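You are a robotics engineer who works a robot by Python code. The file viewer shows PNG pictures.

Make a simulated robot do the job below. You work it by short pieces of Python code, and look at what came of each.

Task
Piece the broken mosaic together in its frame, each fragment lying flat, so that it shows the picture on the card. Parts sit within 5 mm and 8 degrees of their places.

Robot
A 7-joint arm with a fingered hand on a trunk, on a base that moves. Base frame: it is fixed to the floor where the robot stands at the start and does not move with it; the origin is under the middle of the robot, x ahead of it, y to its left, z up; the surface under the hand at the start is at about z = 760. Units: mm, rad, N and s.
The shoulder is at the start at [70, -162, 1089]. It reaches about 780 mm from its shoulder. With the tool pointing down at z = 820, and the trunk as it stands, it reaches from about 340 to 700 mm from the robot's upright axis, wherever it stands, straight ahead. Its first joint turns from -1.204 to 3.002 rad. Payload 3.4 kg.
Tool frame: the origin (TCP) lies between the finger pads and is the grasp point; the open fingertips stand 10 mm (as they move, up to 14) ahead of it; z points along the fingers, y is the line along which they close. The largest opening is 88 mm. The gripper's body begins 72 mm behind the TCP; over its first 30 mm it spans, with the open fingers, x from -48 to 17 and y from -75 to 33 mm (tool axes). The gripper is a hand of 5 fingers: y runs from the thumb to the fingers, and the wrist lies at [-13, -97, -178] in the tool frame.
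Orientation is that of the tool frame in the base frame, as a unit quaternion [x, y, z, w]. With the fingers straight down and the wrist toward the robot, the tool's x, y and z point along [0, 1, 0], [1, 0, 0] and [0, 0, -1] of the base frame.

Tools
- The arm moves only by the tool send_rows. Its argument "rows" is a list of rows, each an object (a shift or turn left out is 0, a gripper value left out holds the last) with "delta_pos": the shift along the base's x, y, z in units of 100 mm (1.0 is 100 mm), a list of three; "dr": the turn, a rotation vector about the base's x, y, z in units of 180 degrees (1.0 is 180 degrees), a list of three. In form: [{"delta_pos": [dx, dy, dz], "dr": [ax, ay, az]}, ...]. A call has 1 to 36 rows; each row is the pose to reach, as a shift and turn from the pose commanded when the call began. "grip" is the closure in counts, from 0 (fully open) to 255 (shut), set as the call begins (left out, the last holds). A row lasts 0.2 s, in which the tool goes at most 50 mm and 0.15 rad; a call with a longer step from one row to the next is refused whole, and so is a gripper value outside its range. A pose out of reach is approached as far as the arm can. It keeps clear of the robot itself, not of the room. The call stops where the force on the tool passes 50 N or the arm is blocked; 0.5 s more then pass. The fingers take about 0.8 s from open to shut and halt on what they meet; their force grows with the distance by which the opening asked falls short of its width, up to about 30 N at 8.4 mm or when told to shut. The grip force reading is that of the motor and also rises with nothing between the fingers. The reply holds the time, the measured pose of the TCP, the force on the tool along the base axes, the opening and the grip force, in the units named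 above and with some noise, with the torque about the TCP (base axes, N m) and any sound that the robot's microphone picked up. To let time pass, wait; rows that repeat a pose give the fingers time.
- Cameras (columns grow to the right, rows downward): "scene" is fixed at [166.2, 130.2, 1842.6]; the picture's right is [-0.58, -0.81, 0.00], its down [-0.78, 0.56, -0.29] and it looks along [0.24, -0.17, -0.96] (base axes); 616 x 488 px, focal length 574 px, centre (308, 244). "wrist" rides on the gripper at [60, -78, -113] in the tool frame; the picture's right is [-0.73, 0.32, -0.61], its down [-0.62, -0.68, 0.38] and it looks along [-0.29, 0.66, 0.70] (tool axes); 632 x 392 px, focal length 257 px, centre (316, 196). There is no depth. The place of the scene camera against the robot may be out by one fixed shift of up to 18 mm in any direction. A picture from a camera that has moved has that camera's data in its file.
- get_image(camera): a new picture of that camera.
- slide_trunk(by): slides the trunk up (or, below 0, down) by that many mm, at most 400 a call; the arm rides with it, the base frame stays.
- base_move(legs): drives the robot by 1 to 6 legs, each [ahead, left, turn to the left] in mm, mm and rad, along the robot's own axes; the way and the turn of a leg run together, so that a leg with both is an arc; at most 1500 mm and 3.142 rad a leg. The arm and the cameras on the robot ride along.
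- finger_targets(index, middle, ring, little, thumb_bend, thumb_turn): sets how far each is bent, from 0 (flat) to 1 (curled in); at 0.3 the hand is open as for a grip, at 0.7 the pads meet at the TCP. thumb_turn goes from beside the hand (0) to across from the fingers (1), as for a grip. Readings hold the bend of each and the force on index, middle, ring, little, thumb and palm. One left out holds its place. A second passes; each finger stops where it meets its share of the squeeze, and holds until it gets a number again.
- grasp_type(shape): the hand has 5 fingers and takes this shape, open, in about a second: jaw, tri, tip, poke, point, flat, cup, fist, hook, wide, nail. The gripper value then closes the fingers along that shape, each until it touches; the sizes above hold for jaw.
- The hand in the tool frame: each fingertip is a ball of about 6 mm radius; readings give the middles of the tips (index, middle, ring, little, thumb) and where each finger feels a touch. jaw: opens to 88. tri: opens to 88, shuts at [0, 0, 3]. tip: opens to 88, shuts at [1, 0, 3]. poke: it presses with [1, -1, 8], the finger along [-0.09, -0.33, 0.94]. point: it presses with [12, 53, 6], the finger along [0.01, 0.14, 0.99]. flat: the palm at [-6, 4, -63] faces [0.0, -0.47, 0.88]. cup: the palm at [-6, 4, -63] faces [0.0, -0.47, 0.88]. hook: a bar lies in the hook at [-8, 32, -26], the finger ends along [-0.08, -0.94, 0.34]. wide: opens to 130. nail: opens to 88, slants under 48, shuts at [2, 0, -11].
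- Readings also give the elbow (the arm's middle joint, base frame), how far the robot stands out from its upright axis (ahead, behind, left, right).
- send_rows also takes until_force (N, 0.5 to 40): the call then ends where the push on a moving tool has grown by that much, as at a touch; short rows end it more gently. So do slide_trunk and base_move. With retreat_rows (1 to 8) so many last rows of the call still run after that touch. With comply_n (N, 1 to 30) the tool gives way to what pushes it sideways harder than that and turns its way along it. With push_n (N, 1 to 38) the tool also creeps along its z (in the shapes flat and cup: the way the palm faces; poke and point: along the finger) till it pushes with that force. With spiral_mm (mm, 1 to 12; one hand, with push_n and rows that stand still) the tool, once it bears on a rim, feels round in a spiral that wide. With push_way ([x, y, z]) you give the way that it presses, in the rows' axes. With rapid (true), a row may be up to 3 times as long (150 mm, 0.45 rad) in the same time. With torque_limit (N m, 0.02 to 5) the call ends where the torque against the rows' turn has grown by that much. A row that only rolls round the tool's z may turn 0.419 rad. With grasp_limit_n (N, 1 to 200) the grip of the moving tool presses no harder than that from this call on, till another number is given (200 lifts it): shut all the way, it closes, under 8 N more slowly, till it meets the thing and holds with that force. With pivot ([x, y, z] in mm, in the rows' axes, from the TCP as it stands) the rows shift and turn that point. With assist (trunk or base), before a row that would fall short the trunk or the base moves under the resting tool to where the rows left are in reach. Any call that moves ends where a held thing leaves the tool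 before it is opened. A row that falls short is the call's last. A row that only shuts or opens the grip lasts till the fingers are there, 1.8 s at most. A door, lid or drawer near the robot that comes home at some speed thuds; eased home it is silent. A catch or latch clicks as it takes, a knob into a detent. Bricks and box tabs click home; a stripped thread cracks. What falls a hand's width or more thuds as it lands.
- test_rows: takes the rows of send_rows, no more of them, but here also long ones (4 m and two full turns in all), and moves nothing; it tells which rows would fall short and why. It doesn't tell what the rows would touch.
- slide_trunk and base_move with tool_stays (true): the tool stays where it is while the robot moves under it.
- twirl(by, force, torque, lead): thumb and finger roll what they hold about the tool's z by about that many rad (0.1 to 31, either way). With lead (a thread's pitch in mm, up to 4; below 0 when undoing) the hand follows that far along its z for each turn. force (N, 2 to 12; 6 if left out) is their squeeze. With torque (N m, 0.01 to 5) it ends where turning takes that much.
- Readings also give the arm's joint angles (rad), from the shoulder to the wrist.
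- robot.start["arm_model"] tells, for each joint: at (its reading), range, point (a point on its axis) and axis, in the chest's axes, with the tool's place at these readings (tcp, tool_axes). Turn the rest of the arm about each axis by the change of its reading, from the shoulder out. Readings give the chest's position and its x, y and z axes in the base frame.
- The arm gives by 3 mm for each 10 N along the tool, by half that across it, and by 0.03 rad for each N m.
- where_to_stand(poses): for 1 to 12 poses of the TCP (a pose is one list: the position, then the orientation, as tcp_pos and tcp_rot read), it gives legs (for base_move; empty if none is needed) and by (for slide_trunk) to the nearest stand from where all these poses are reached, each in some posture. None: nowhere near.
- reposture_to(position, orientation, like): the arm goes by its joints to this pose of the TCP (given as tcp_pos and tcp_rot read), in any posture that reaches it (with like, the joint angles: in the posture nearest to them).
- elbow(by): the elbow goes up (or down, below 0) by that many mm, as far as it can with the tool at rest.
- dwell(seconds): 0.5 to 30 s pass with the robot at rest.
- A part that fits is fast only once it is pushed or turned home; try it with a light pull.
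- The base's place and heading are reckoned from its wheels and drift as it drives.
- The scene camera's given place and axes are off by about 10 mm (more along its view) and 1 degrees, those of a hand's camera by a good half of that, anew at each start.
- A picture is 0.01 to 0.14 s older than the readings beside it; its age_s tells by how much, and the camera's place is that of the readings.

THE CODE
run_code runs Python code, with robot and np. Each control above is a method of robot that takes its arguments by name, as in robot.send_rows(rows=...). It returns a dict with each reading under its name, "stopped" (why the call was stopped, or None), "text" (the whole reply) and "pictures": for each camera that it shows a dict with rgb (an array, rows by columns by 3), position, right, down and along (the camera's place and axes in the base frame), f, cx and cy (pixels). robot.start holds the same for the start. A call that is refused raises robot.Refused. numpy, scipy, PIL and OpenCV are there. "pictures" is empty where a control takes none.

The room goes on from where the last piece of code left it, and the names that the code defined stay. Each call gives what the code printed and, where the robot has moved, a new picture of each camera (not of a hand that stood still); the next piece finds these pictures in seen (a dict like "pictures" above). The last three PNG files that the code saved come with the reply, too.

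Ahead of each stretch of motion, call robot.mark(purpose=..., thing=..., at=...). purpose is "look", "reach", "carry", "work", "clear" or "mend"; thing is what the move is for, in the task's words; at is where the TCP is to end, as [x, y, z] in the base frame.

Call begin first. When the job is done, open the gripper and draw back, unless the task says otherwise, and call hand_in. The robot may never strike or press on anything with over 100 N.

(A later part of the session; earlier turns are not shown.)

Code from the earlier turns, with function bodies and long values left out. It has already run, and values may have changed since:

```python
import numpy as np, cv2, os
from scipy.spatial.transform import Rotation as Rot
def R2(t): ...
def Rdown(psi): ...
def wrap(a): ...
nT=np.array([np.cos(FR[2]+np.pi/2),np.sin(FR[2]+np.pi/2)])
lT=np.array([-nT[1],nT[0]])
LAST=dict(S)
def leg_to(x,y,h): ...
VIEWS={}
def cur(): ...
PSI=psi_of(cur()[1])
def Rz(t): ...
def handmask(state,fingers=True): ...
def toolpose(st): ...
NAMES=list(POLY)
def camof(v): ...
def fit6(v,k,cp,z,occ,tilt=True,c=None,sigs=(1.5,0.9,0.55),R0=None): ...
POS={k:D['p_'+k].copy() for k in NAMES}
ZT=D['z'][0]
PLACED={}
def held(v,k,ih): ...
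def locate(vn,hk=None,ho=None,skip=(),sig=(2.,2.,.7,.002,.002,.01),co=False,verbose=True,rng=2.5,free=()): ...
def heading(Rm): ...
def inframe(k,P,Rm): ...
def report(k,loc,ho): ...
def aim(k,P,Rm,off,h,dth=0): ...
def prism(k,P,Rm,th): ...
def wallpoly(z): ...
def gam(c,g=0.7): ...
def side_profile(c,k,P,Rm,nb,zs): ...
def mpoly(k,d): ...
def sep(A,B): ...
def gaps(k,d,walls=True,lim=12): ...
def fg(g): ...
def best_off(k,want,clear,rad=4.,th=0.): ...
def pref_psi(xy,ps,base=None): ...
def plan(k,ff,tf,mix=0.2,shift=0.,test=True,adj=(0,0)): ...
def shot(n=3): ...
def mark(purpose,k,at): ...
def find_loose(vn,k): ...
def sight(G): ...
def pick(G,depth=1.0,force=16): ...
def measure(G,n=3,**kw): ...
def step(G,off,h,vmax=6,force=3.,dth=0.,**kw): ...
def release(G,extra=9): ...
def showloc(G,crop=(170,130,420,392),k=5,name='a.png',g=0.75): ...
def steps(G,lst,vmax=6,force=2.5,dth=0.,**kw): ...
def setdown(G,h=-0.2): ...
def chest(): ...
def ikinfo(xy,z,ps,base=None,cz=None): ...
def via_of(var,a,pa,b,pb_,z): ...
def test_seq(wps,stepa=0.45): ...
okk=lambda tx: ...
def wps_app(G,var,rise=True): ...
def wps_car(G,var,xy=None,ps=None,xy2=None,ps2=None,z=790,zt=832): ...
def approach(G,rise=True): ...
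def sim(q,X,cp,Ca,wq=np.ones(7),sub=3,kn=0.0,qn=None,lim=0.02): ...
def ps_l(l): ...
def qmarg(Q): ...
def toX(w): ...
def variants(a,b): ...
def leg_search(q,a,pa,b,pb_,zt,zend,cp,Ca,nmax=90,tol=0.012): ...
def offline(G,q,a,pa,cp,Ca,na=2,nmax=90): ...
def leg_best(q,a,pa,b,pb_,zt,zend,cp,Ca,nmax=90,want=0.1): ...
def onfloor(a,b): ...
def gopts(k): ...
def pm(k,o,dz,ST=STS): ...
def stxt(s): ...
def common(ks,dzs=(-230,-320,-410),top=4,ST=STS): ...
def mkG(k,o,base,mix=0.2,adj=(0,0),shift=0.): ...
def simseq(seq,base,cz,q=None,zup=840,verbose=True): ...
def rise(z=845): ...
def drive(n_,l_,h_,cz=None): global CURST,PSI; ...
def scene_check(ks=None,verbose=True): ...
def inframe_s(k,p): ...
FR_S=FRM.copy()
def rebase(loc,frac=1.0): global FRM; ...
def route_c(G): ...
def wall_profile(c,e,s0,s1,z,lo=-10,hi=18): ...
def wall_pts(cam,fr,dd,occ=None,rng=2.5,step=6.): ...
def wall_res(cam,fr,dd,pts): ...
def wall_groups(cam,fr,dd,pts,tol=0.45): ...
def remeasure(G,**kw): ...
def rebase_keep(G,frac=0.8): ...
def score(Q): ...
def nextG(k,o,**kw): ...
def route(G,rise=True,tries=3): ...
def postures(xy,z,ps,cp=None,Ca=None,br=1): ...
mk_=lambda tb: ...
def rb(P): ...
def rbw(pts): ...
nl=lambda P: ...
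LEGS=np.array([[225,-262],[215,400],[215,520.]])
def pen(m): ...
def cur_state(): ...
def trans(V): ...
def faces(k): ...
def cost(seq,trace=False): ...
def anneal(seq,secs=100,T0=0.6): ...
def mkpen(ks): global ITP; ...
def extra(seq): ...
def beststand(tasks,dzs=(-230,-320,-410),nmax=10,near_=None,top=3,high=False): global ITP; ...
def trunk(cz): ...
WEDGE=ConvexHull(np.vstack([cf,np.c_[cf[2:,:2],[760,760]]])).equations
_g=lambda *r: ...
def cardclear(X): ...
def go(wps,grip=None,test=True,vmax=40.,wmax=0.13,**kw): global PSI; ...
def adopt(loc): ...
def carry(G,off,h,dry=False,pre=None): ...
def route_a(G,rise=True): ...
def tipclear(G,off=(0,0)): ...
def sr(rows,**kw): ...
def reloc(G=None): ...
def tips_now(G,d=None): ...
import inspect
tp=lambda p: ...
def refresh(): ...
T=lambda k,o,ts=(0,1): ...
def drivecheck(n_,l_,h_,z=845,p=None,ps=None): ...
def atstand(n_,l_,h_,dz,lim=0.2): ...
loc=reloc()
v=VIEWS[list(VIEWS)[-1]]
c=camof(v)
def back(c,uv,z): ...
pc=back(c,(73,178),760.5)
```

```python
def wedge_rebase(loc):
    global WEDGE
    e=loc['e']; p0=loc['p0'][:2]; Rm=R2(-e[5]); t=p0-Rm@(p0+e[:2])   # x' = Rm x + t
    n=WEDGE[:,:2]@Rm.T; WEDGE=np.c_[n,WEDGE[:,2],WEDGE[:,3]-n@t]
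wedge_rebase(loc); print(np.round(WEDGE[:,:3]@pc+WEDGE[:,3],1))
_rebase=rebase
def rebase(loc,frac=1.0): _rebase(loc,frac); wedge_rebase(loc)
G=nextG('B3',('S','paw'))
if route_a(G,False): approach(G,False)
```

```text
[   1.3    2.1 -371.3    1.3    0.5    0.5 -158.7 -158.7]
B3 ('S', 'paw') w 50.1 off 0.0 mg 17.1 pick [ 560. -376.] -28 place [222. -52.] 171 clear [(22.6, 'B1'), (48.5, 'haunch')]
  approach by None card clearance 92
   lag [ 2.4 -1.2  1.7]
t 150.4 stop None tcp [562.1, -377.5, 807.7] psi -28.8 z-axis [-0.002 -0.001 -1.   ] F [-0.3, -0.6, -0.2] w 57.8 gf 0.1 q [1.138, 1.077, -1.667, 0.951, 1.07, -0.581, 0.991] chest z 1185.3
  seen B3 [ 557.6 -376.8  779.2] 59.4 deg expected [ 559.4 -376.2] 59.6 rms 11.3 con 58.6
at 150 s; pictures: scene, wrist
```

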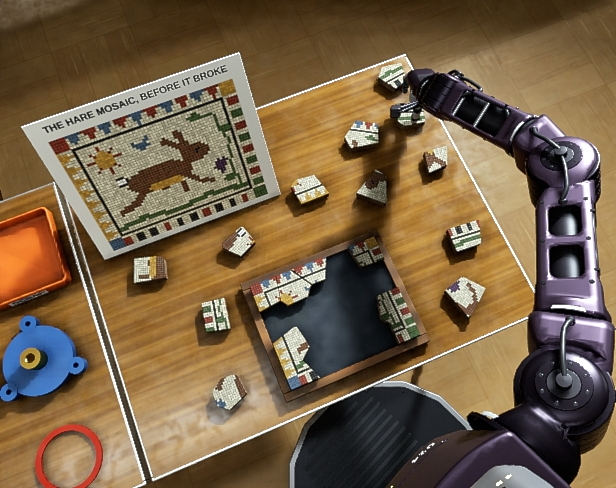

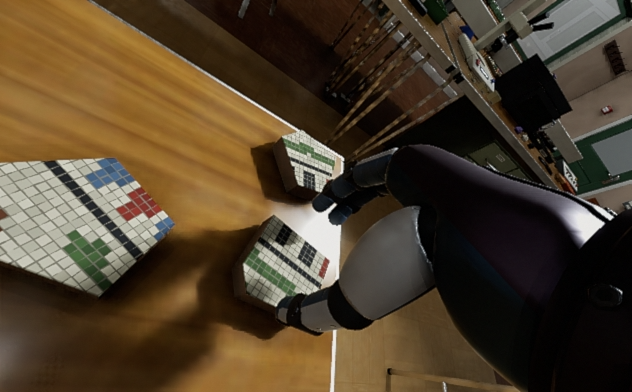

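```python
loc=locate(G['vn'],sig=(3,3,.7,.002,.002,.012))
print(carry(G,(0,0),24,dry=True))
ikinfo(G['xy2'],792,G['ps2'])
```

```text
loc e [1.78 0.65 0.46] [-0.09 -0.05  0.14] sd [0.31 0.31 0.14] 0.15 T3:0.2 B1:0.4 B3:0.1
  moved {'T3': ([-0.1, 0.0], -0.0), 'B1': ([0.0, -0.0], -0.0), 'B3': ([0.0, -0.0], -0.0)}
    None would fall short: row 24 (row 24: joint 4 at its end (1 is at the shoulder); short by 14.0 mm and 4.189 rad; a
    (0, 0.5, -50, -35) would fall short: row 24 (row 24: joint 4 at its end (1 is at the shoulder); short by 14.0 mm and 4.241 rad; a
    (0, 0.5, -80, -50) would fall short: row 24 (row 24: joint 4 at its end (1 is at the shoulder); short by 14.0 mm and 4.294 rad; a
    (0, 0.5, -30, -100) would fall short: row 24 (row 24: joint 4 at its end (1 is at the shoulder); short by 18.0 mm and 4.154 rad; a
    (0, 0.5, -40, -140) would fall short: row 24 (row 24: joint 4 at its end (1 is at the shoulder); short by 19.0 mm and 4.154 rad; a
    (0, 0.35, -50, -35) would fall short: row 24 (row 24: joint 4 at its end (1 is at the shoulder); short by 11.0 mm and 4.346 rad; a
    (0, 0.65, -50, -35) would fall short: row 24 (row 24: joint 4 at its end (1 is at the shoulder); short by 20.0 mm and 4.049 rad; a
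    (40, 0.5, 0, 0) would fall short: row 24 (row 24: joint 4 at its end (1 is at the shoulder); short by 14.0 mm and 4.276 rad; a
    (40, 0.5, -50, -35) would fall short: row 24 (row 24: joint 4 at its end (1 is at the shoulder); short by 14.0 mm and 4.346 rad; a
    (40, 0.5, -30, -100) would fall short: row 24 (row 24: joint 4 at its end (1 is at the shoulder); short by 18.0 mm and 4.241 rad; a
    (0, 0.7, -40, -140) would fall short: row 24 (row 24: joint 4 at its end (1 is at the shoulder); short by 29.0 mm and 3.752 rad; a
    (0, 0.3, -40, -140) would fall short: row 24 (row 24: joint 4 at its end (1 is at the shoulder); short by 14.0 mm and 4.294 rad; a
    (0, 0.3, 0, 0) would fall short: row 24 (row 24: joint 4 at its end (1 is at the shoulder); short by 10.0 mm and 4.328 rad; a
    (0, 0.7, 0, 0) would fall short: row 24 (row 24: joint 4 at its end (1 is at the shoulder); short by 21.0 mm and 3.857 rad; a
    (90, 0.5, -50, -35) would fall short: row 24 (row 24: joint 4 at its end (1 is at the shoulder); short by 15.0 mm and 4.451 rad; a
    (90, 0.5, 0, 0) would fall short: row 24 (row 24: joint 4 at its end (1 is at the shoulder); short by 15.0 mm and 4.363 rad; a
False
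   br 0 ....02310........... [ 1.31  0.86 -2.08  2.   -1.34  1.08  1.32]
   br 1 ....02310........... [ 1.31  0.86 -2.08  2.    1.8  -1.08 -1.83]
at 150 s; pictures: scene, wrist
```

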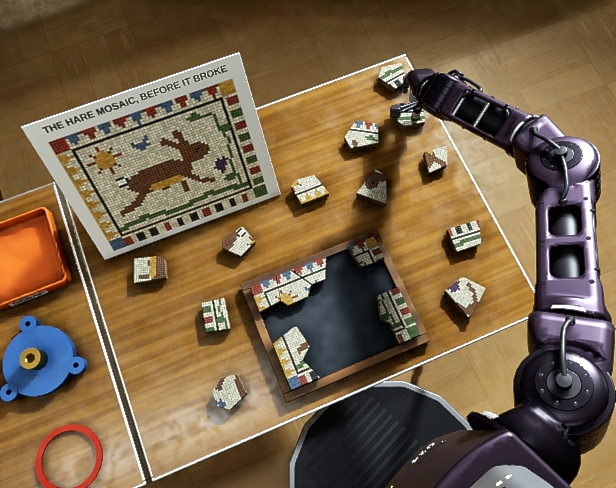

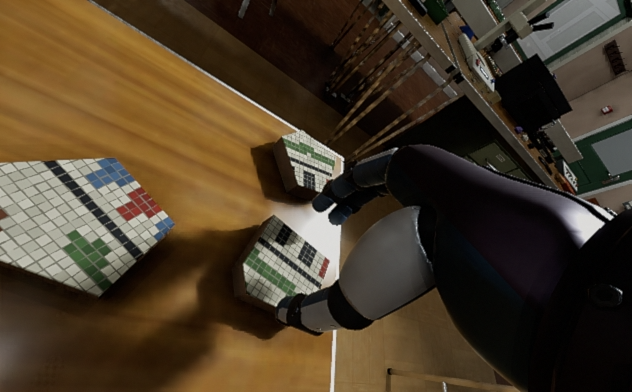

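```python
def mkrows(poses,start=None):
    p,R=start or cur(); out=[]; prev=np.zeros(3)
    for pp,RR in poses:
        v=Rot.from_matrix(RR@R.T).as_rotvec(); th=np.linalg.norm(v)
        if th>1e-6:
            v2=v*(1-2*np.pi/th)
            if np.linalg.norm(v2-prev)<np.linalg.norm(v-prev): v=v2
        prev=v; out.append({'delta_pos':((pp-p)/100).tolist(),'dr':(v/np.pi).tolist()})
    return out
rebase(loc)
G2=nextG('B3',('S','paw')); G['xy2']=G2['xy2']; G['ps2']=G2['ps2']
print(carry(G,(0,0),24,dry=True))
```

```text
frame now [305.7 -13.3] -101.22
B3 ('S', 'paw') w 50.1 off 0.0 mg 17.1 pick [ 558. -377.] -29 place [221. -52.] 171 clear [(22.6, 'B1'), (48.5, 'haunch')]
  carry by None card clearance 129
True
at 150 s; pictures: scene, wrist
```

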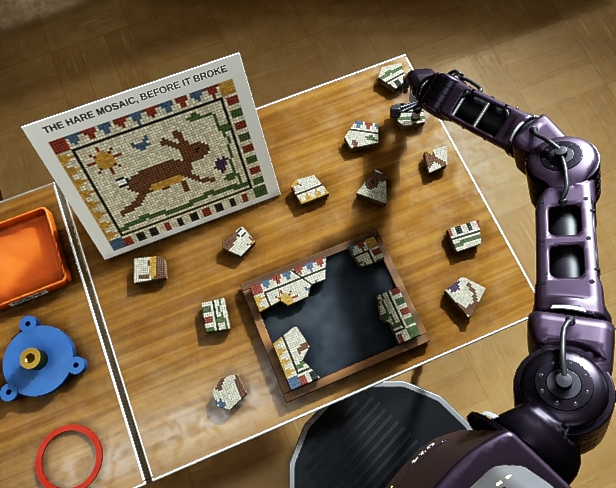

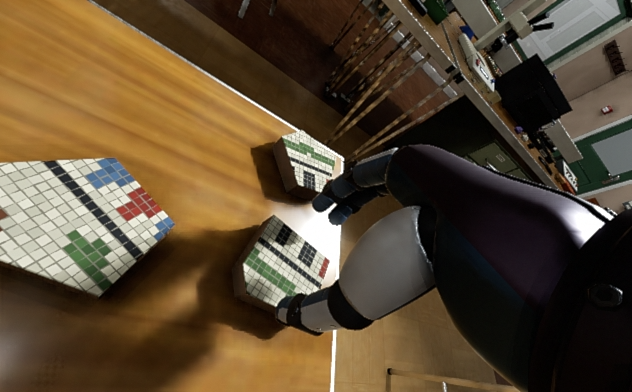

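```python
pick(G)
off,cl=best_off('B3',(1.5,-1.2),3.0); print(off,cl); tipclear(G,off); tipclear(G,(1.7,-1.4))
carry(G,off,24)
measure(G)
showloc(G,(0,0,420,392),3)
```

```text
lag [-1.1  2.6 -0.5]
t 152.5 stop None tcp [556.8, -374.4, 777.7] psi -28.2 z-axis [-0.003 -0.002 -1.   ] F [-0.2, 0.7, -0.2] w 64.4 gf 0.0 q [1.065, 1.026, -1.663, 0.874, 1.07, -0.51, 1.0] chest z 1185.3
t 153.9 stop None tcp [556.7, -374.9, 777.4] psi -28.2 z-axis [-0.003 -0.002 -1.   ] F [0.1, -0.2, -0.2] w 44.8 gf 15.8 q [1.065, 1.028, -1.663, 0.878, 1.066, -0.51, 1.004] chest z 1185.3
t 154.5 stop None tcp [556.8, -374.8, 777.4] psi -28.2 z-axis [-0.003 -0.002 -1.   ] F [0.6, -0.3, 0.1] w 41.7 gf 15.6 q [1.065, 1.028, -1.663, 0.878, 1.065, -0.51, 1.005] chest z 1185.3
  ff [7.2, 8.3, 0.1, 0.0, 15.6, 0.1] tips [[8.1, 27.0, 2.9], [-6.7, 26.8, 2.9], [0.2, -29.5, 3.0]] touch [[8.8, 24.2, 3.5], [-7.0, 23.2, 2.7], None, None, [1.4, -26.8, 2.9]]
  in hand [-0.74 -1.25 -2.59] tilt [0.1 0.1] turned -0.1 rms 10.5 con 54.5
[-2.5  0.7] 2.1868083945121892
  tips to laid fragments {'index': (17.8, 'cBR'), 'middle': (32.4, 'cBR'), 'thumb': (15.5, 'R2')}
  tips to laid fragments {'index': (13.9, 'cBR'), 'middle': (28.4, 'cBR'), 'thumb': (11.2, 'R2')}
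  carry by None card clearance 134
   lag [-1.4 -0.9 -2.1]
t 161.3 stop None tcp [220.0, -51.4, 811.2] psi 171.2 z-axis [-0.003 -0.003 -1.   ] F [0.6, 0.9, -1.6] w 41.4 gf 15.9 q [1.239, 0.908, -1.911, 2.061, 1.772, -1.204, -1.766] chest z 1185.2
  ff [7.5, 7.8, 0.0, 0.0, 15.2, 0.0] tips [[8.1, 27.0, 2.9], [-6.7, 26.8, 2.9], [0.2, -29.5, 3.0]] touch [[7.9, 23.8, 2.8], [-7.0, 22.3, 2.8], None, None, [0.7, -26.0, 3.6]]
  loc e [-0.2  -0.35  0.82] [0.13 0.02 0.18] sd [0.15 0.13 0.15] 0.06 R2:1.0 cBL:1.1 cBR:16.2 wall9(3):0.8
  moved {'R2': ([-1.0, -0.0], 0.6), 'cBL': ([0.4, -0.1], 0.4), 'cBR': ([0.5, -0.3], 0.1)}
  held B3 off -0.94 -0.60 mm -0.62 deg over bed 22.49 tilt [-1.7 -0.2] rms 7.9 sd [0.09 0.08 0.14]
  gaps {'cBR': 2.71, 'R2': 1.85, 'S': 0.66} in hand [-0.76 -1.24 -2.37]
at 161 s; pictures: scene, wrist, a.png
```

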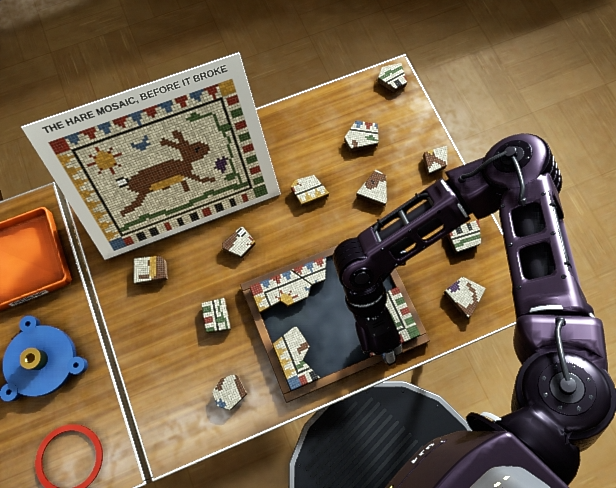

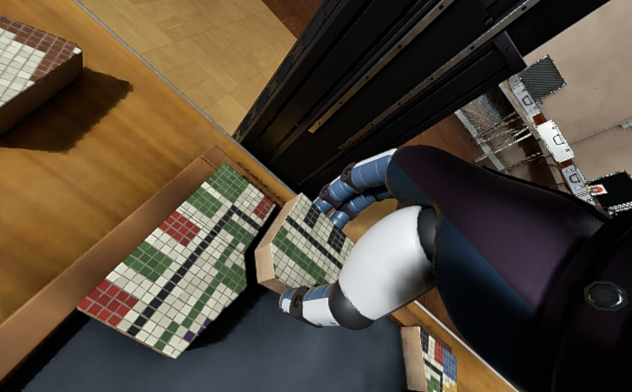

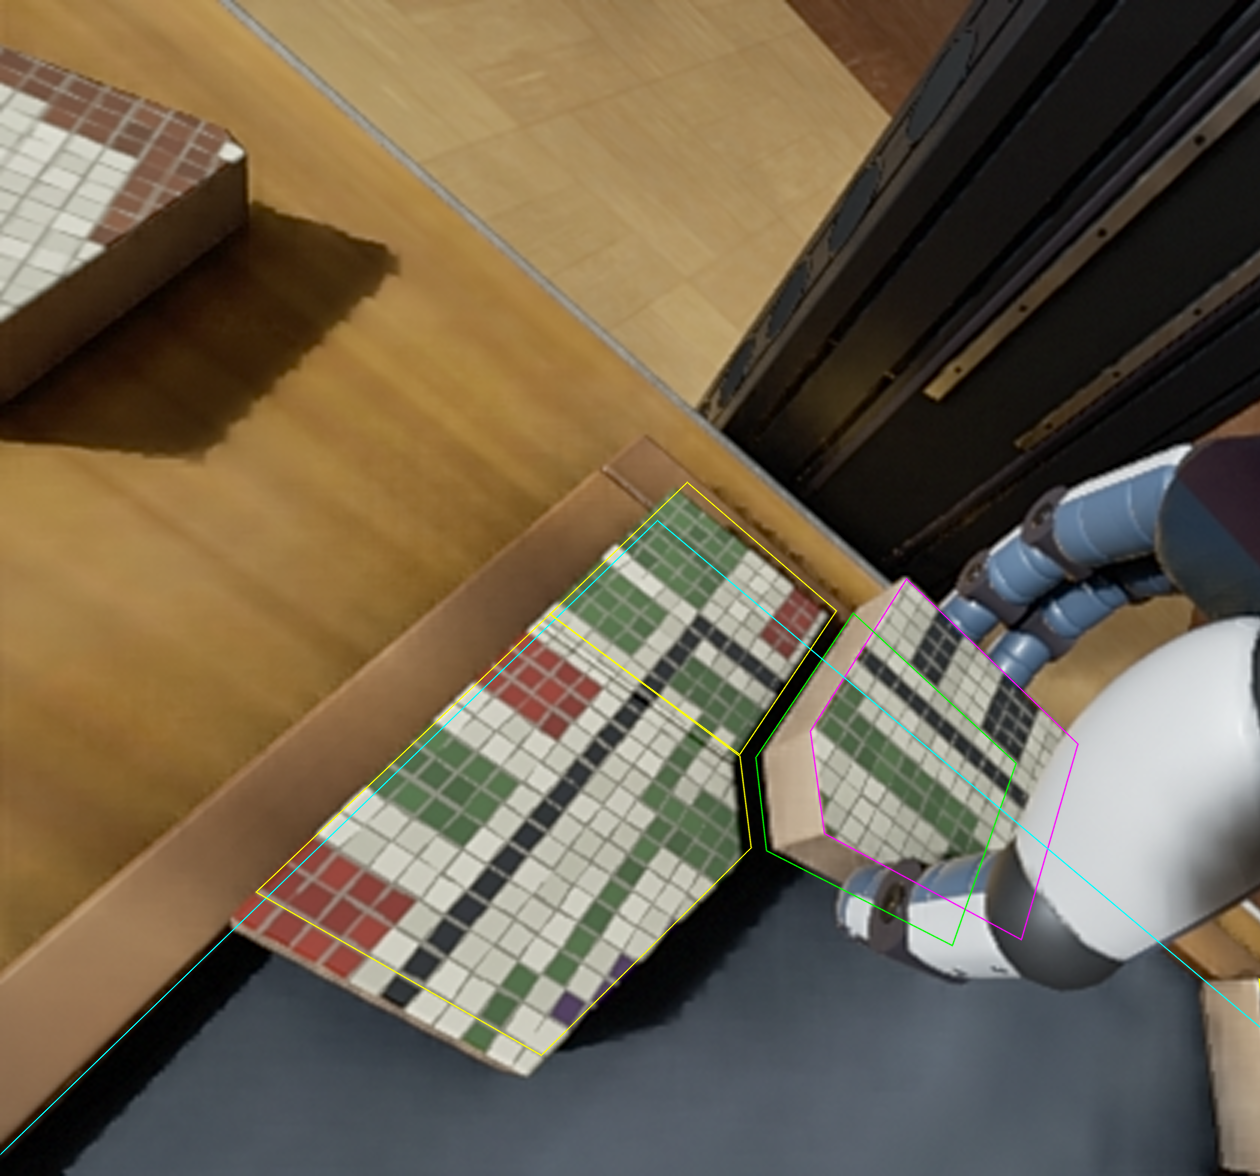

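```python
measure(G,co=9,sig=(6,6,.7,.002,.002,.02))
showloc(G,(0,0,520,392),2)
```

```text
loc e [-2.41  0.91  0.48] [ 0.08 -0.02 -0.4 ] sd [0.13 0.11 0.11] 0.06 R2:0.1 cBL:0.2 cBR:0.1 wall9(3):0.3
  moved {'R2': ([0.1, 0.1], 0.1), 'cBL': ([-0.1, -0.1], -0.0), 'cBR': ([-0.0, 0.1], -0.1)}
  held B3 off -1.74 -3.01 mm -1.21 deg over bed 22.15 tilt [-1.7 -0.2] rms 7.7 sd [0.09 0.08 0.14]
  gaps {'cBR': 3.35, 'R2': 3.95, 'S': -2.03} in hand [-0.76 -1.24 -2.37]
at 161 s; pictures: a.png
```

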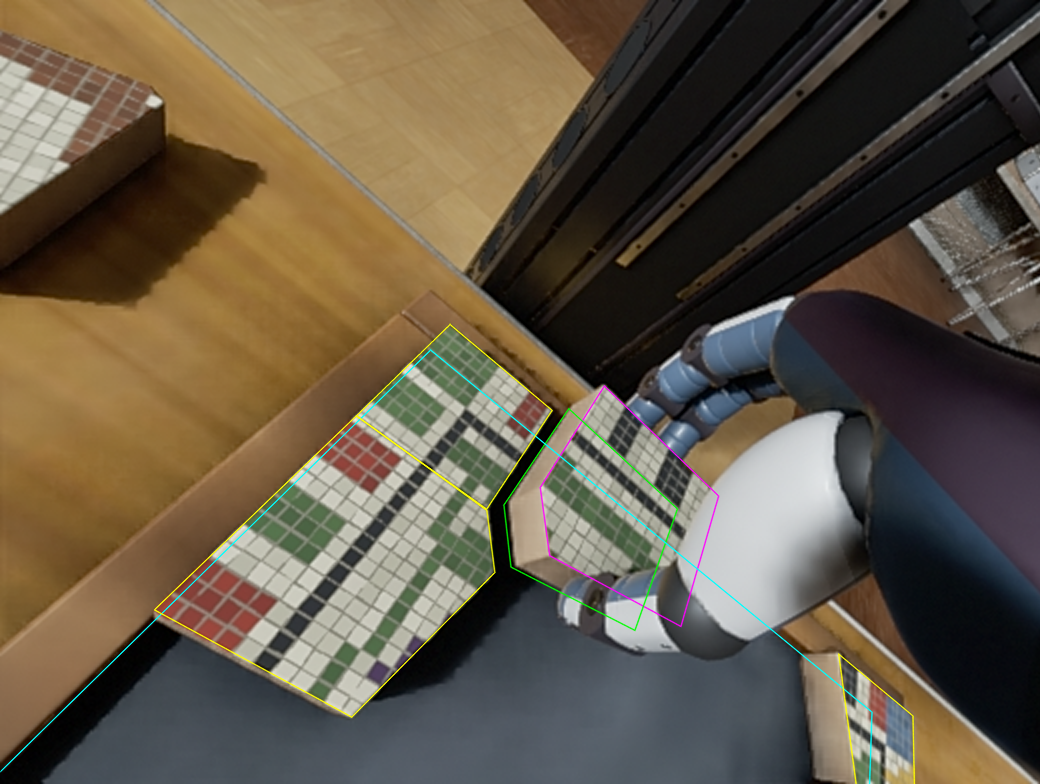

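```python
_measure=measure
def measure(G,n=3,**kw):
    kw.setdefault('co',7); kw.setdefault('sig',(4,4,.7,.002,.002,.015)); return _measure(G,n,**kw)
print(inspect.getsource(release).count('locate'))
_loc=locate
def locate(vn,hk=None,ho=None,**kw):
    kw.setdefault('co',7); kw.setdefault('sig',(4,4,.7,.002,.002,.015)); return _loc(vn,hk,ho,**kw)
print(fg(gaps('B3',np.array([-3.5,1.4,0]),lim=6)))
steps(G,[((-3.5,1.6),21),((-3.5,1.4),3.5)],vmax=6)
measure(G)
```

```text
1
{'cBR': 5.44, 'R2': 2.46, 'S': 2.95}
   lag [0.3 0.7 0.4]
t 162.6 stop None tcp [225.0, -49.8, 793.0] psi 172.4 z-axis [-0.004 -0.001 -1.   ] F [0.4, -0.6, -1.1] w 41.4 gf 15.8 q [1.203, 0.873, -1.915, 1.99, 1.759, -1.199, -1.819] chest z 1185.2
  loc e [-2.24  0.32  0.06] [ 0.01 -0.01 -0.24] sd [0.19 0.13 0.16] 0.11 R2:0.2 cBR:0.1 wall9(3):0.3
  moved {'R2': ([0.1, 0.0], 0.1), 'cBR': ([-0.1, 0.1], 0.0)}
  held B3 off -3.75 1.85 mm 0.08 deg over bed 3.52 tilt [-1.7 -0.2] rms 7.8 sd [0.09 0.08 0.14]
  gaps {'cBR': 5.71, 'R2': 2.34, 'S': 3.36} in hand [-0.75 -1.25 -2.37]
at 163 s; pictures: scene, wrist
```

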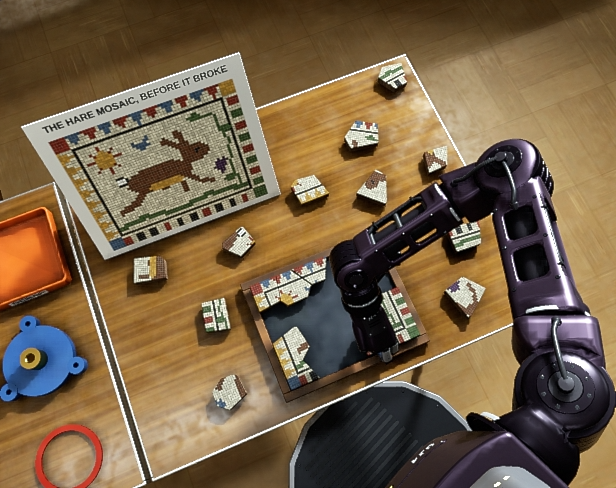

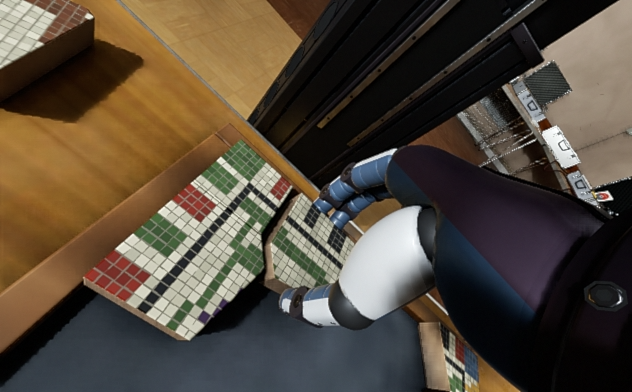

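```python
print(fg(gaps('B3',np.array([1.7,-1.3,0]),lim=6)))
steps(G,[((-1.0,-0.9),2.5),((1.7,-1.5),2.0)],vmax=3)
measure(G)
```

```text
{'cBR': 0.23, 'R2': 0.4, 'S': 0.25}
   lag [1.2 0.2 1. ]
t 163.7 stop None tcp [221.8, -54.3, 792.5] psi 172.3 z-axis [ 0.003  0.003 -1.   ] F [-0.8, 0.3, -0.3] w 41.4 gf 16.0 q [1.197, 0.892, -1.918, 2.012, 1.74, -1.19, -1.815] chest z 1185.2
  loc e [-3.66  0.32  0.  ] [ 0.02  0.01 -0.15] sd [0.14 0.11 0.13] 0.08 R2:0.1 cBR:0.1 wall4(4):0.3 wall9(3):0.3
  moved {'R2': ([0.1, 0.1], 0.2), 'cBR': ([-0.1, 0.0], -0.0)}
  held B3 off 1.52 -1.80 mm 0.17 deg over bed 3.01 tilt [-1.3 -0.6] rms 7.9 sd [0.09 0.08 0.15]
  gaps {'cBR': 0.47, 'R2': 0.86, 'S': -0.33} in hand [-0.8  -1.26 -2.4 ]
at 164 s; pictures: scene, wrist
```

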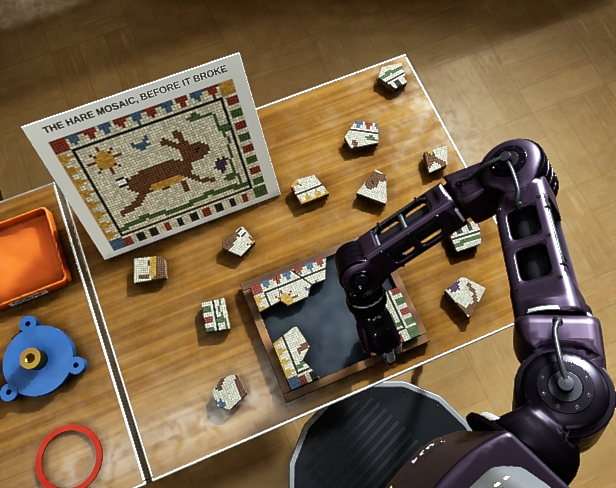

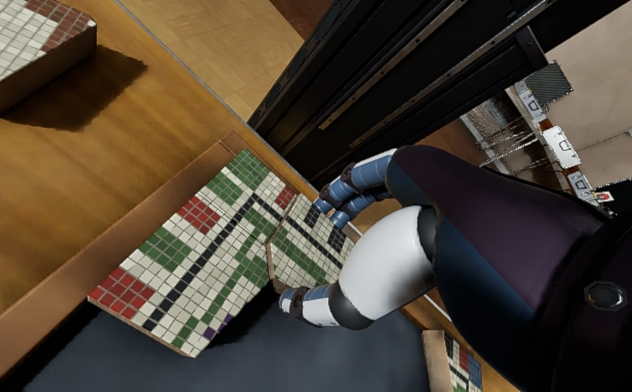

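```python
r=steps(G,[((1.6,-1.7),0)],force=2.); measure(G)
if G['h']<1.3: G['h']=0; release(G)
```

```text
lag [-1.1  0.   0.6]
t 164.3 stop None tcp [220.8, -54.4, 790.1] psi 172.3 z-axis [ 0.     0.003 -1.   ] F [0.5, 0.1, 0.2] w 41.4 gf 15.3 q [1.19, 0.89, -1.92, 2.005, 1.737, -1.187, -1.82] chest z 1185.2
  loc e [-2.85  0.27 -0.35] [ 0.01 -0.02 -0.15] sd [0.14 0.11 0.13] 0.08 R2:0.2 cBR:0.3 wall4(4):0.3 wall8(3):0.4 wall9(3):0.0
  moved {'R2': ([0.1, 0.0], 0.2), 'cBR': ([-0.1, -0.1], -0.2)}
  held B3 off 1.84 -1.88 mm -0.00 deg over bed 0.31 tilt [-0.4 -0.2] rms 8.6 sd [0.09 0.08 0.14]
  gaps {'cBR': 0.09, 'R2': 0.69, 'S': -0.33} in hand [-0.65 -1.33 -2.46]
t 165.7 stop None tcp [221.8, -55.6, 789.7] psi 172.3 z-axis [ 0.     0.003 -1.   ] F [0.1, -0.7, 0.5] w 61.8 gf 0.0 q [1.19, 0.888, -1.92, 2.002, 1.74, -1.189, -1.822] chest z 1185.2
  ff [0.1, 0.1, 0.0, 0.0, 0.0, 0.0] tips [[7.8, 35.9, 3.9], [-6.8, 36.2, 4.0], [-0.2, -37.0, 3.4]] touch None
  loc e [-2.94  1.48 -0.18] [-0.01 -0.03 -0.15] sd [0.14 0.11 0.13] 0.09 R2:0.2 cBR:0.3 wall4(4):0.3 wall9(3):0.0
  moved {'R2': ([0.1, 0.1], 0.1), 'cBR': ([-0.0, -0.0], -0.2)}
  held B3 off 1.90 -1.86 mm 0.01 deg over bed -0.12 tilt [ 0.1 -0. ] rms 7.9 sd [0.07 0.06 0.11]
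  gaps {'cBR': 0.04, 'R2': 0.63, 'S': -0.31}
at 166 s; pictures: scene, wrist
```

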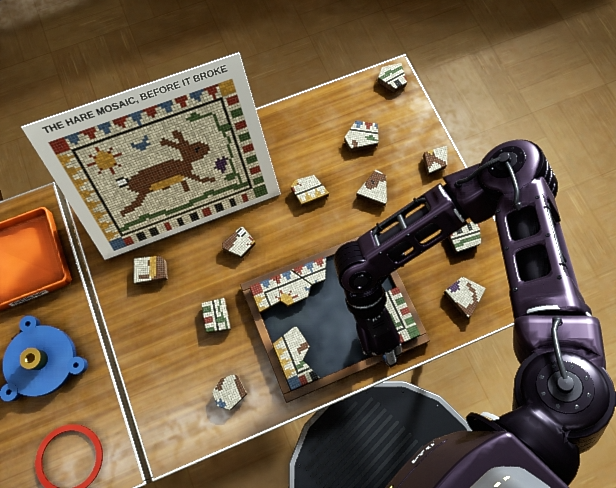

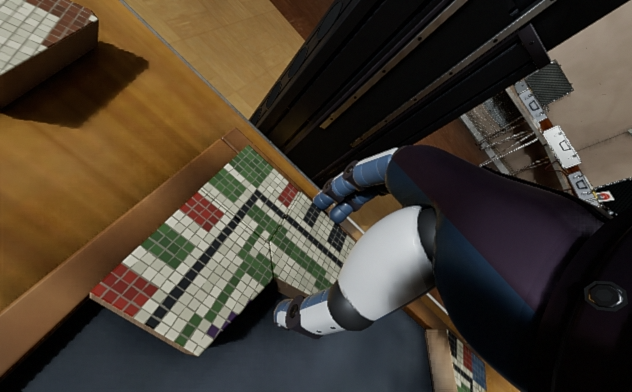

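```python
rebase(G['loc'])
G=nextG('B2',('S','belly'))
if route_a(G): approach(G); print(carry(G,(0,0),24,dry=True))
```

```text
frame now [308.5 -14.6] -101.07
B2 ('S', 'belly') w 45.7 off 0.0 mg 21.1 pick [ 290. -308.] -16 place [233.   3.] 169 clear [(47.8, 'paw'), (104.1, 'haunch')]
  approach by None card clearance 207
   lag [-0.3  1.  -1.1]
t 171.4 stop None tcp [289.9, -306.6, 804.9] psi -15.9 z-axis [ 0.004  0.005 -1.   ] F [0.3, 0.0, -0.3] w 61.8 gf 0.0 q [1.731, 1.873, -2.564, 2.176, 0.129, -0.752, 1.58] chest z 1185.4
  seen B2 [ 289.2 -306.4  779.7] 73.5 deg expected [ 290.3 -307.6] 73.8 rms 11.3 con 60.8
  carry by None card clearance 204
True
at 171 s; pictures: scene, wrist
```

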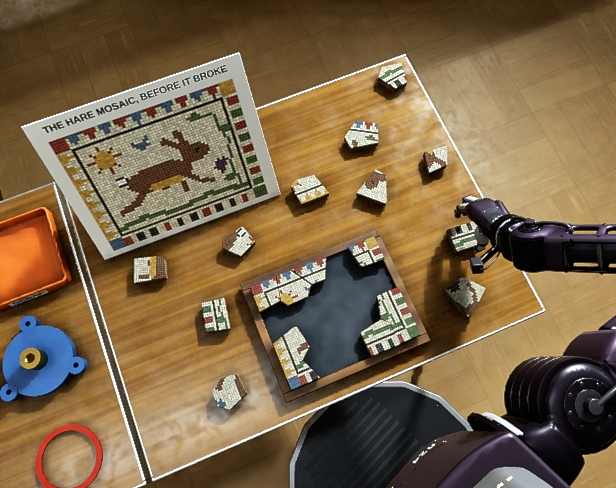

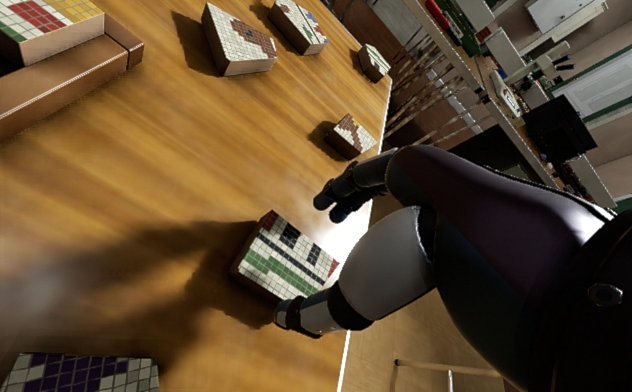

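```python
pick(G)
off=np.array([-1.0,1.5]); print(fg(gaps('B2',np.r_[off,0],lim=6))); tipclear(G,(2.5,-1.5))
carry(G,off,24)
measure(G)
showloc(G,(0,0,520,392),2)
```

```text
lag [ 0.2 -0.6  0.7]
t 172.9 stop None tcp [289.2, -306.9, 779.4] psi -15.8 z-axis [-0.003  0.    -1.   ] F [0.0, 0.2, -0.7] w 60.1 gf 0.0 q [1.569, 1.702, -2.58, 2.107, -0.079, -0.744, 1.918] chest z 1184.2
t 174.2 stop None tcp [289.6, -307.1, 779.1] psi -15.8 z-axis [-0.003  0.    -1.   ] F [0.4, -0.1, 0.1] w 42.3 gf 10.9 q [1.567, 1.698, -2.58, 2.103, -0.079, -0.744, 1.92] chest z 1184.2
t 175.2 stop None tcp [288.3, -307.3, 777.8] psi -15.8 z-axis [-0.003  0.    -1.   ] F [0.2, 0.3, 0.5] w 36.6 gf 16.7 q [1.567, 1.698, -2.581, 2.103, -0.08, -0.744, 1.922] chest z 1184.2
  ff [8.3, 7.9, 0.0, 0.0, 16.0, 0.0] tips [[7.5, 24.3, 3.0], [-6.5, 24.2, 3.4], [0.4, -29.0, 1.1]] touch [[6.5, 21.7, 3.1], [-7.0, 20.3, 2.9], None, None, [1.1, -25.5, 2.4]]
  in hand [-2.92  1.89 -2.19] tilt [ 8. -5.] turned -5.0 rms 22.7 con 57.3
{'B3': 3.71, 'S': 3.05}
  tips to laid fragments {'index': (16.6, 'B3'), 'middle': (31.2, 'B3'), 'thumb': (23.2, 'B3')}
  carry by None card clearance 204
   lag [-1.   1.1  0.7]
t 181.6 stop None tcp [235.1, 2.0, 814.4] psi 174.2 z-axis [-0.001  0.004 -1.   ] F [-1.0, 0.6, -1.5] w 35.4 gf 16.4 q [-1.18, 2.581, 0.71, 2.145, -0.782, 0.918, 1.208] chest z 1080.9
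  ff [7.9, 7.5, 0.0, 0.1, 15.3, 0.1] tips [[7.7, 22.6, 4.0], [-8.5, 22.9, 2.3], [0.1, -29.5, 3.0]] touch [[8.0, 20.1, 3.8], [-8.6, 20.1, 3.3], None, None, [-0.3, -25.9, 3.8]]
Traceback (most recent call last):
  File "code121", line 4, in <module>
    measure(G)
    ~~~~~~~^^^
  File "code117", line 3, in measure
    kw.setdefault('co',7); kw.setdefault('sig',(4,4,.7,.002,.002,.015)); return _measure(G,n,**kw)
                                                                                ~~~~~~~~^^^^^^^^^^
  File "code44", line 39, in measure
    if ho is None or ho['rms']>max(0.35*ho['con'],12): raise RuntimeError('held fragment not seen as expected %s'%(ho and (ho['rms'],ho['con']),))
                                                       ^^^^^^^^^^^^^^^^^^^^^^^^^^^^^^^^^^^^^^^^^^^^^^^^^^^^^^^^^^^^^^^^^^^^^^^^^^^^^^^^^^^^^^^^^^^
RuntimeError: held fragment not seen as expected (np.float32(34.381824), 50.80606460571289)
at 182 s; pictures: scene, wrist
```

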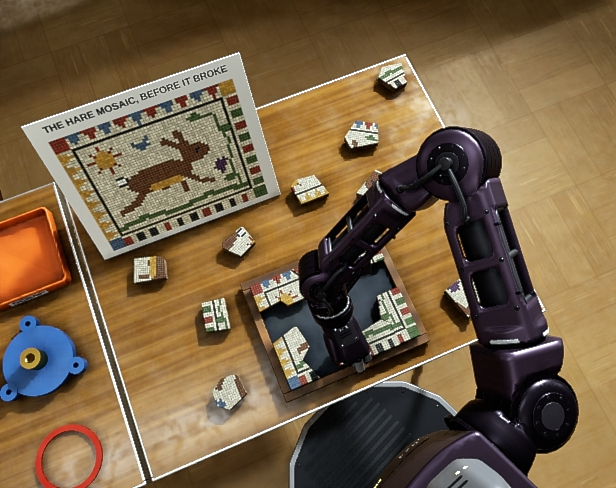

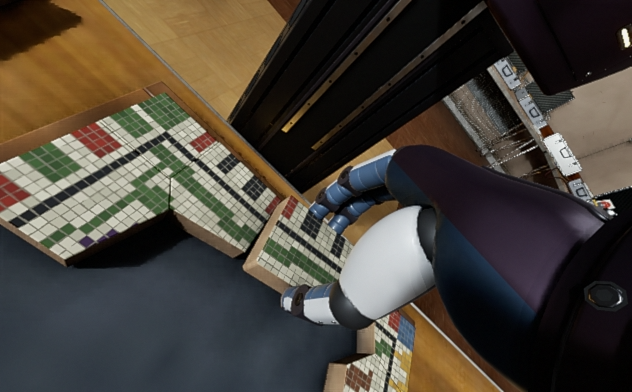

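```python
def robust6(v,k,P,R0,force=False):
    occ=handmask(v['state']); o=fit6(v,k,P,P[2],occ,R0=R0)
    good=lambda o:o is not None and o['rms']<max(0.27*o['con'],11)
    if good(o) and not force: return o
    cands=[o] if o is not None else []; a=heading(R0)
    for da in (0,-3,3,6,-6):
        for dx in (0,-2.5,2.5,-5,5):
            for dy in (0,-2.5,2.5,-5,5):
                o2=fit6(v,k,P+[dx,dy,0],P[2],occ,R0=Rz(a+np.radians(da)))
                if o2 is not None: cands.append(o2)
                if good(o2) and o2['rms']<0.22*o2['con']: return o2
    return min(cands,key=lambda o:o['rms']/o['con'])
def held(v,k,ih):
    p,R=toolpose(v['state']); return robust6(v,k,p+R@ih[0],R@ih[1])
src=inspect.getsource(pick).replace("ho=fit6(v,k,o['cp'],o['P'][2],handmask(v['state']))","ho=robust6(v,k,np.r_[o['cp'][:2],o['P'][2]],Rz(o['cp'][2]))")
exec(src)
src2=inspect.getsource(release).replace("ho=fit6(v,k,np.r_[P[:2],heading(R@G['ih'][1])],P[2],handmask(v['state']))","ho=robust6(v,k,P,Rz(heading(R@G['ih'][1])))")
exec(src2)
measure(G); showloc(G,(0,0,520,392),2)
```

```text
loc e [ 0.93 -1.6  -0.18] [ 0.04 -0.03 -0.24] sd [0.12 0.12 0.11] 0.06 R2:0.2 cBL:0.4 B3:0.1 cBR:0.4
  moved {'R2': ([0.1, 0.0], 0.1), 'cBL': ([-0.1, 0.0], -0.0), 'B3': ([0.1, -0.0], -0.1), 'cBR': ([-0.1, 0.0], -0.3)}
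  held B2 off 2.74 5.87 mm 5.05 deg over bed 23.85 tilt [ 1.1 -0.2] rms 8.9 sd [0.09 0.07 0.14]
  gaps {'B3': -2.03, 'S': 4.33} in hand [ 0.7  -2.19 -1.54]
at 182 s; pictures: a.png
```

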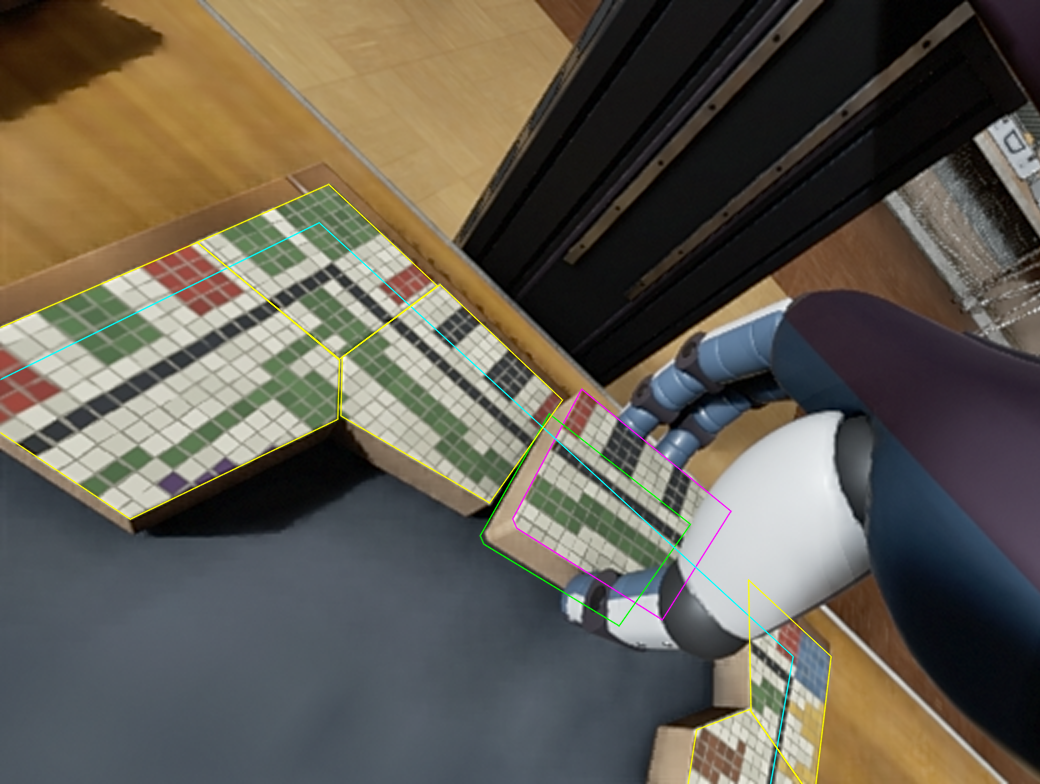

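```python
def test_steps(G,lst,dth=0.):
    tgs=[aim(G['k'],G['P'],G['Rm'],off,h,dth) for off,h in lst]
    return robot.test_rows(rows=mkrows([(t_,Rdown(a)) for t_,a in tgs]))['text']
print(test_steps(G,[((-2,2),22),((-2,2),3),((2.5,-1.7),0)]))
steps(G,[((-2,2.2),22.5)],vmax=4)
measure(G)
```

```text
every row is in reach
fingertips at the last pose, as now bent (base frame): [[205.0, 0.0, 788.0], [208.0, 15.0, 789.0], [237.0, 23.0, 847.0], [240.0, 33.0, 851.0], [258.0, -3.0, 789.0]]
   lag [ 0.2 -0.6  0.8]
t 182.4 stop None tcp [232.8, 7.0, 813.9] psi 169.0 z-axis [-0.003 -0.005 -1.   ] F [0.8, 0.1, -0.4] w 36.3 gf 16.1 q [-1.178, 2.578, 0.702, 2.155, -0.768, 0.864, 1.272] chest z 1080.9
  loc e [ 0.14 -1.72 -0.92] [ 0.07 -0.01  0.01] sd [0.1  0.12 0.1 ] 0.05 L2:0.1 R2:0.1 cBL:0.3 B3:0.1 cBR:0.4
  moved {'L2': ([-0.0, 0.0], 0.1), 'R2': ([0.0, -0.0], 0.1), 'cBL': ([-0.0, -0.0], -0.0), 'B3': ([0.1, -0.0], -0.1), 'cBR': ([-0.1, 0.0], -0.3)}
  held B2 off -1.15 1.79 mm -1.03 deg over bed 22.75 tilt [ 0.3 -0.1] rms 8.8 sd [0.08 0.08 0.14]
  gaps {'B3': 3.5, 'S': 2.82} in hand [ 0.84 -2.13 -1.67]
at 182 s; pictures: scene, wrist
```

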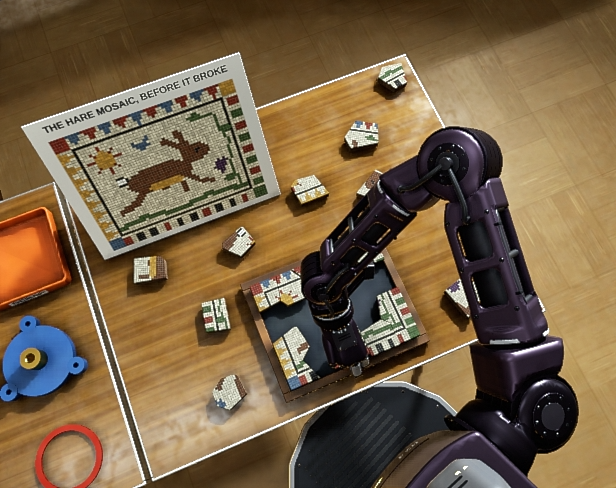

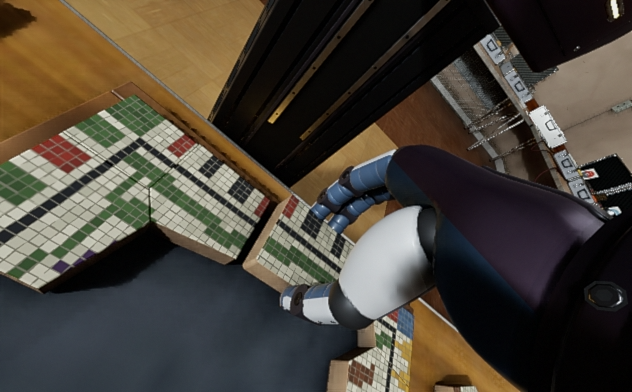

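```python
steps(G,[((-1.2,1.6),3.0)],vmax=6); measure(G)
if min(gaps('B2',G['d'],lim=6).values())>0.5 and G['h']<6:
    steps(G,[((2.3,-1.5),2.0)],vmax=3); measure(G)
```

```text
lag [ 0.3 -0.   0.4]
t 183.7 stop None tcp [232.9, 7.0, 794.5] psi 170.0 z-axis [ 0.002  0.004 -1.   ] F [-0.9, -0.1, -1.9] w 35.8 gf 15.8 q [-1.18, 2.581, 0.703, 2.157, -0.775, 0.866, 1.262] chest z 1064.2
  loc e [ 0.05 -0.89  0.89] [-0.05 -0.02 -0.05] sd [0.12 0.11 0.1 ] 0.06 R2:0.2 cBL:0.3 B3:0.1 cBR:0.2
  moved {'R2': ([0.0, -0.0], 0.1), 'cBL': ([-0.1, 0.0], 0.0), 'B3': ([0.1, -0.0], -0.0), 'cBR': ([-0.1, 0.0], -0.2)}
  held B2 off -2.02 1.67 mm -0.13 deg over bed 5.13 tilt [ 0.6 -0.2] rms 8.3 sd [0.08 0.08 0.14]
  gaps {'B3': 4.68, 'S': 3.15} in hand [ 0.8  -2.15 -1.65]
   lag [ 0.3  0.4 -0.9]
t 185.2 stop stopped in row 3: the force on the tool changed by as much as was asked; the commanded pose now lies on the row's line, as far along as the tool got tcp [229.3, 3.8, 790.5] psi 170.0 z-axis [ 0.002  0.001 -1.   ] F [1.1, -1.0, 0.4] w 35.4 gf 16.1 q [-1.18, 2.581, 0.688, 2.169, -0.784, 0.846, 1.262] chest z 1061.5
  loc e [ 0.09 -0.59 -0.2 ] [ 0.05 -0.02 -0.02] sd [0.12 0.11 0.1 ] 0.06 R2:0.1 cBL:0.1 B3:0.1 cBR:0.3
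  moved {'R2': ([0.1, 0.0], 0.1), 'cBL': ([-0.1, -0.0], 0.0), 'B3': ([0.1, -0.0], -0.1), 'cBR': ([-0.1, 0.0], -0.3)}
  held B2 off 1.14 -1.13 mm 0.80 deg over bed 0.10 tilt [ 0.1 -0.3] rms 8.6 sd [0.08 0.08 0.14]
  gaps {'B3': 1.33, 'S': -0.08} in hand [ 0.44 -2.3  -1.7 ]
at 185 s; pictures: scene, wrist
```

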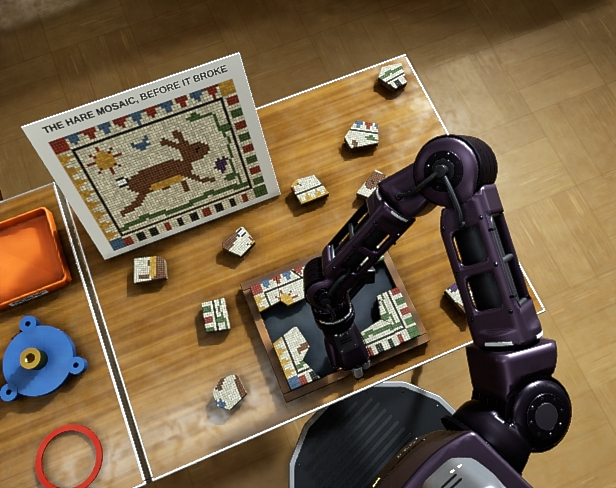

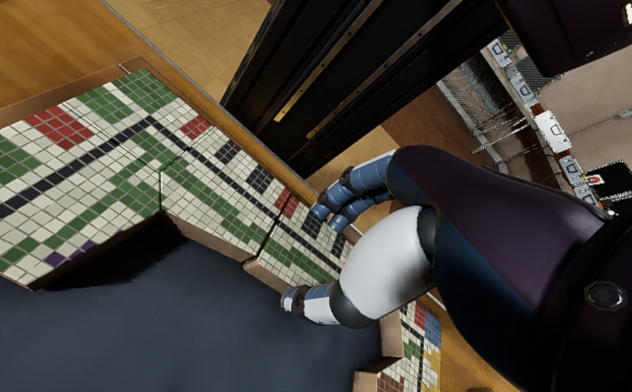

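```python
steps(G,[((2.3,-1.5),0.2)],vmax=3,force=3.); measure(G)
if G['h']<1.3: G['h']=0; release(G)
```

```text
lag [0.6 1.  0. ]
t 185.6 stop None tcp [229.3, 3.8, 790.6] psi 170.0 z-axis [ 0.002  0.001 -1.   ] F [0.6, -0.2, 0.1] w 35.4 gf 16.7 q [-1.18, 2.581, 0.688, 2.169, -0.784, 0.846, 1.262] chest z 1061.5
  loc e [ 0.15 -0.59 -0.25] [ 0.07 -0.03 -0.06] sd [0.12 0.11 0.1 ] 0.06 R2:0.1 cBL:0.1 B3:0.1 cBR:0.3
  moved {'R2': ([0.1, 0.0], 0.1), 'cBL': ([-0.1, -0.0], -0.0), 'B3': ([0.1, -0.0], -0.1), 'cBR': ([-0.1, 0.0], -0.3)}
  held B2 off 1.11 -1.08 mm 0.90 deg over bed 0.09 tilt [ 0.1 -0.3] rms 8.8 sd [0.08 0.08 0.14]
  gaps {'B3': 1.33, 'S': -0.09} in hand [ 0.41 -2.28 -1.63]
t 186.8 stop None tcp [229.2, 3.8, 790.5] psi 170.2 z-axis [ 0.002  0.001 -1.   ] F [0.3, 0.2, 0.1] w 57.1 gf 0.1 q [-1.18, 2.581, 0.688, 2.169, -0.784, 0.846, 1.262] chest z 1061.5
  ff [0.0, 0.0, 0.0, 0.0, 0.0, 0.0] tips [[6.4, 33.3, 4.1], [-7.1, 33.6, 4.0], [-0.3, -35.2, 3.1]] touch None
  loc e [ 0.14 -0.54 -0.2 ] [ 0.06 -0.02 -0.17] sd [0.12 0.11 0.1 ] 0.06 R2:0.1 cBL:0.1 B3:0.1 cBR:0.3
  moved {'R2': ([0.1, 0.0], 0.1), 'cBL': ([-0.1, -0.0], -0.0), 'B3': ([0.1, -0.0], -0.1), 'cBR': ([-0.1, 0.0], -0.3)}
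  held B2 off 1.00 -1.06 mm 1.03 deg over bed -0.06 tilt [ 0.1 -0.1] rms 8.8 sd [0.07 0.07 0.12]
  gaps {'B3': 1.38, 'S': -0.16}
at 187 s; pictures: scene, wrist
```

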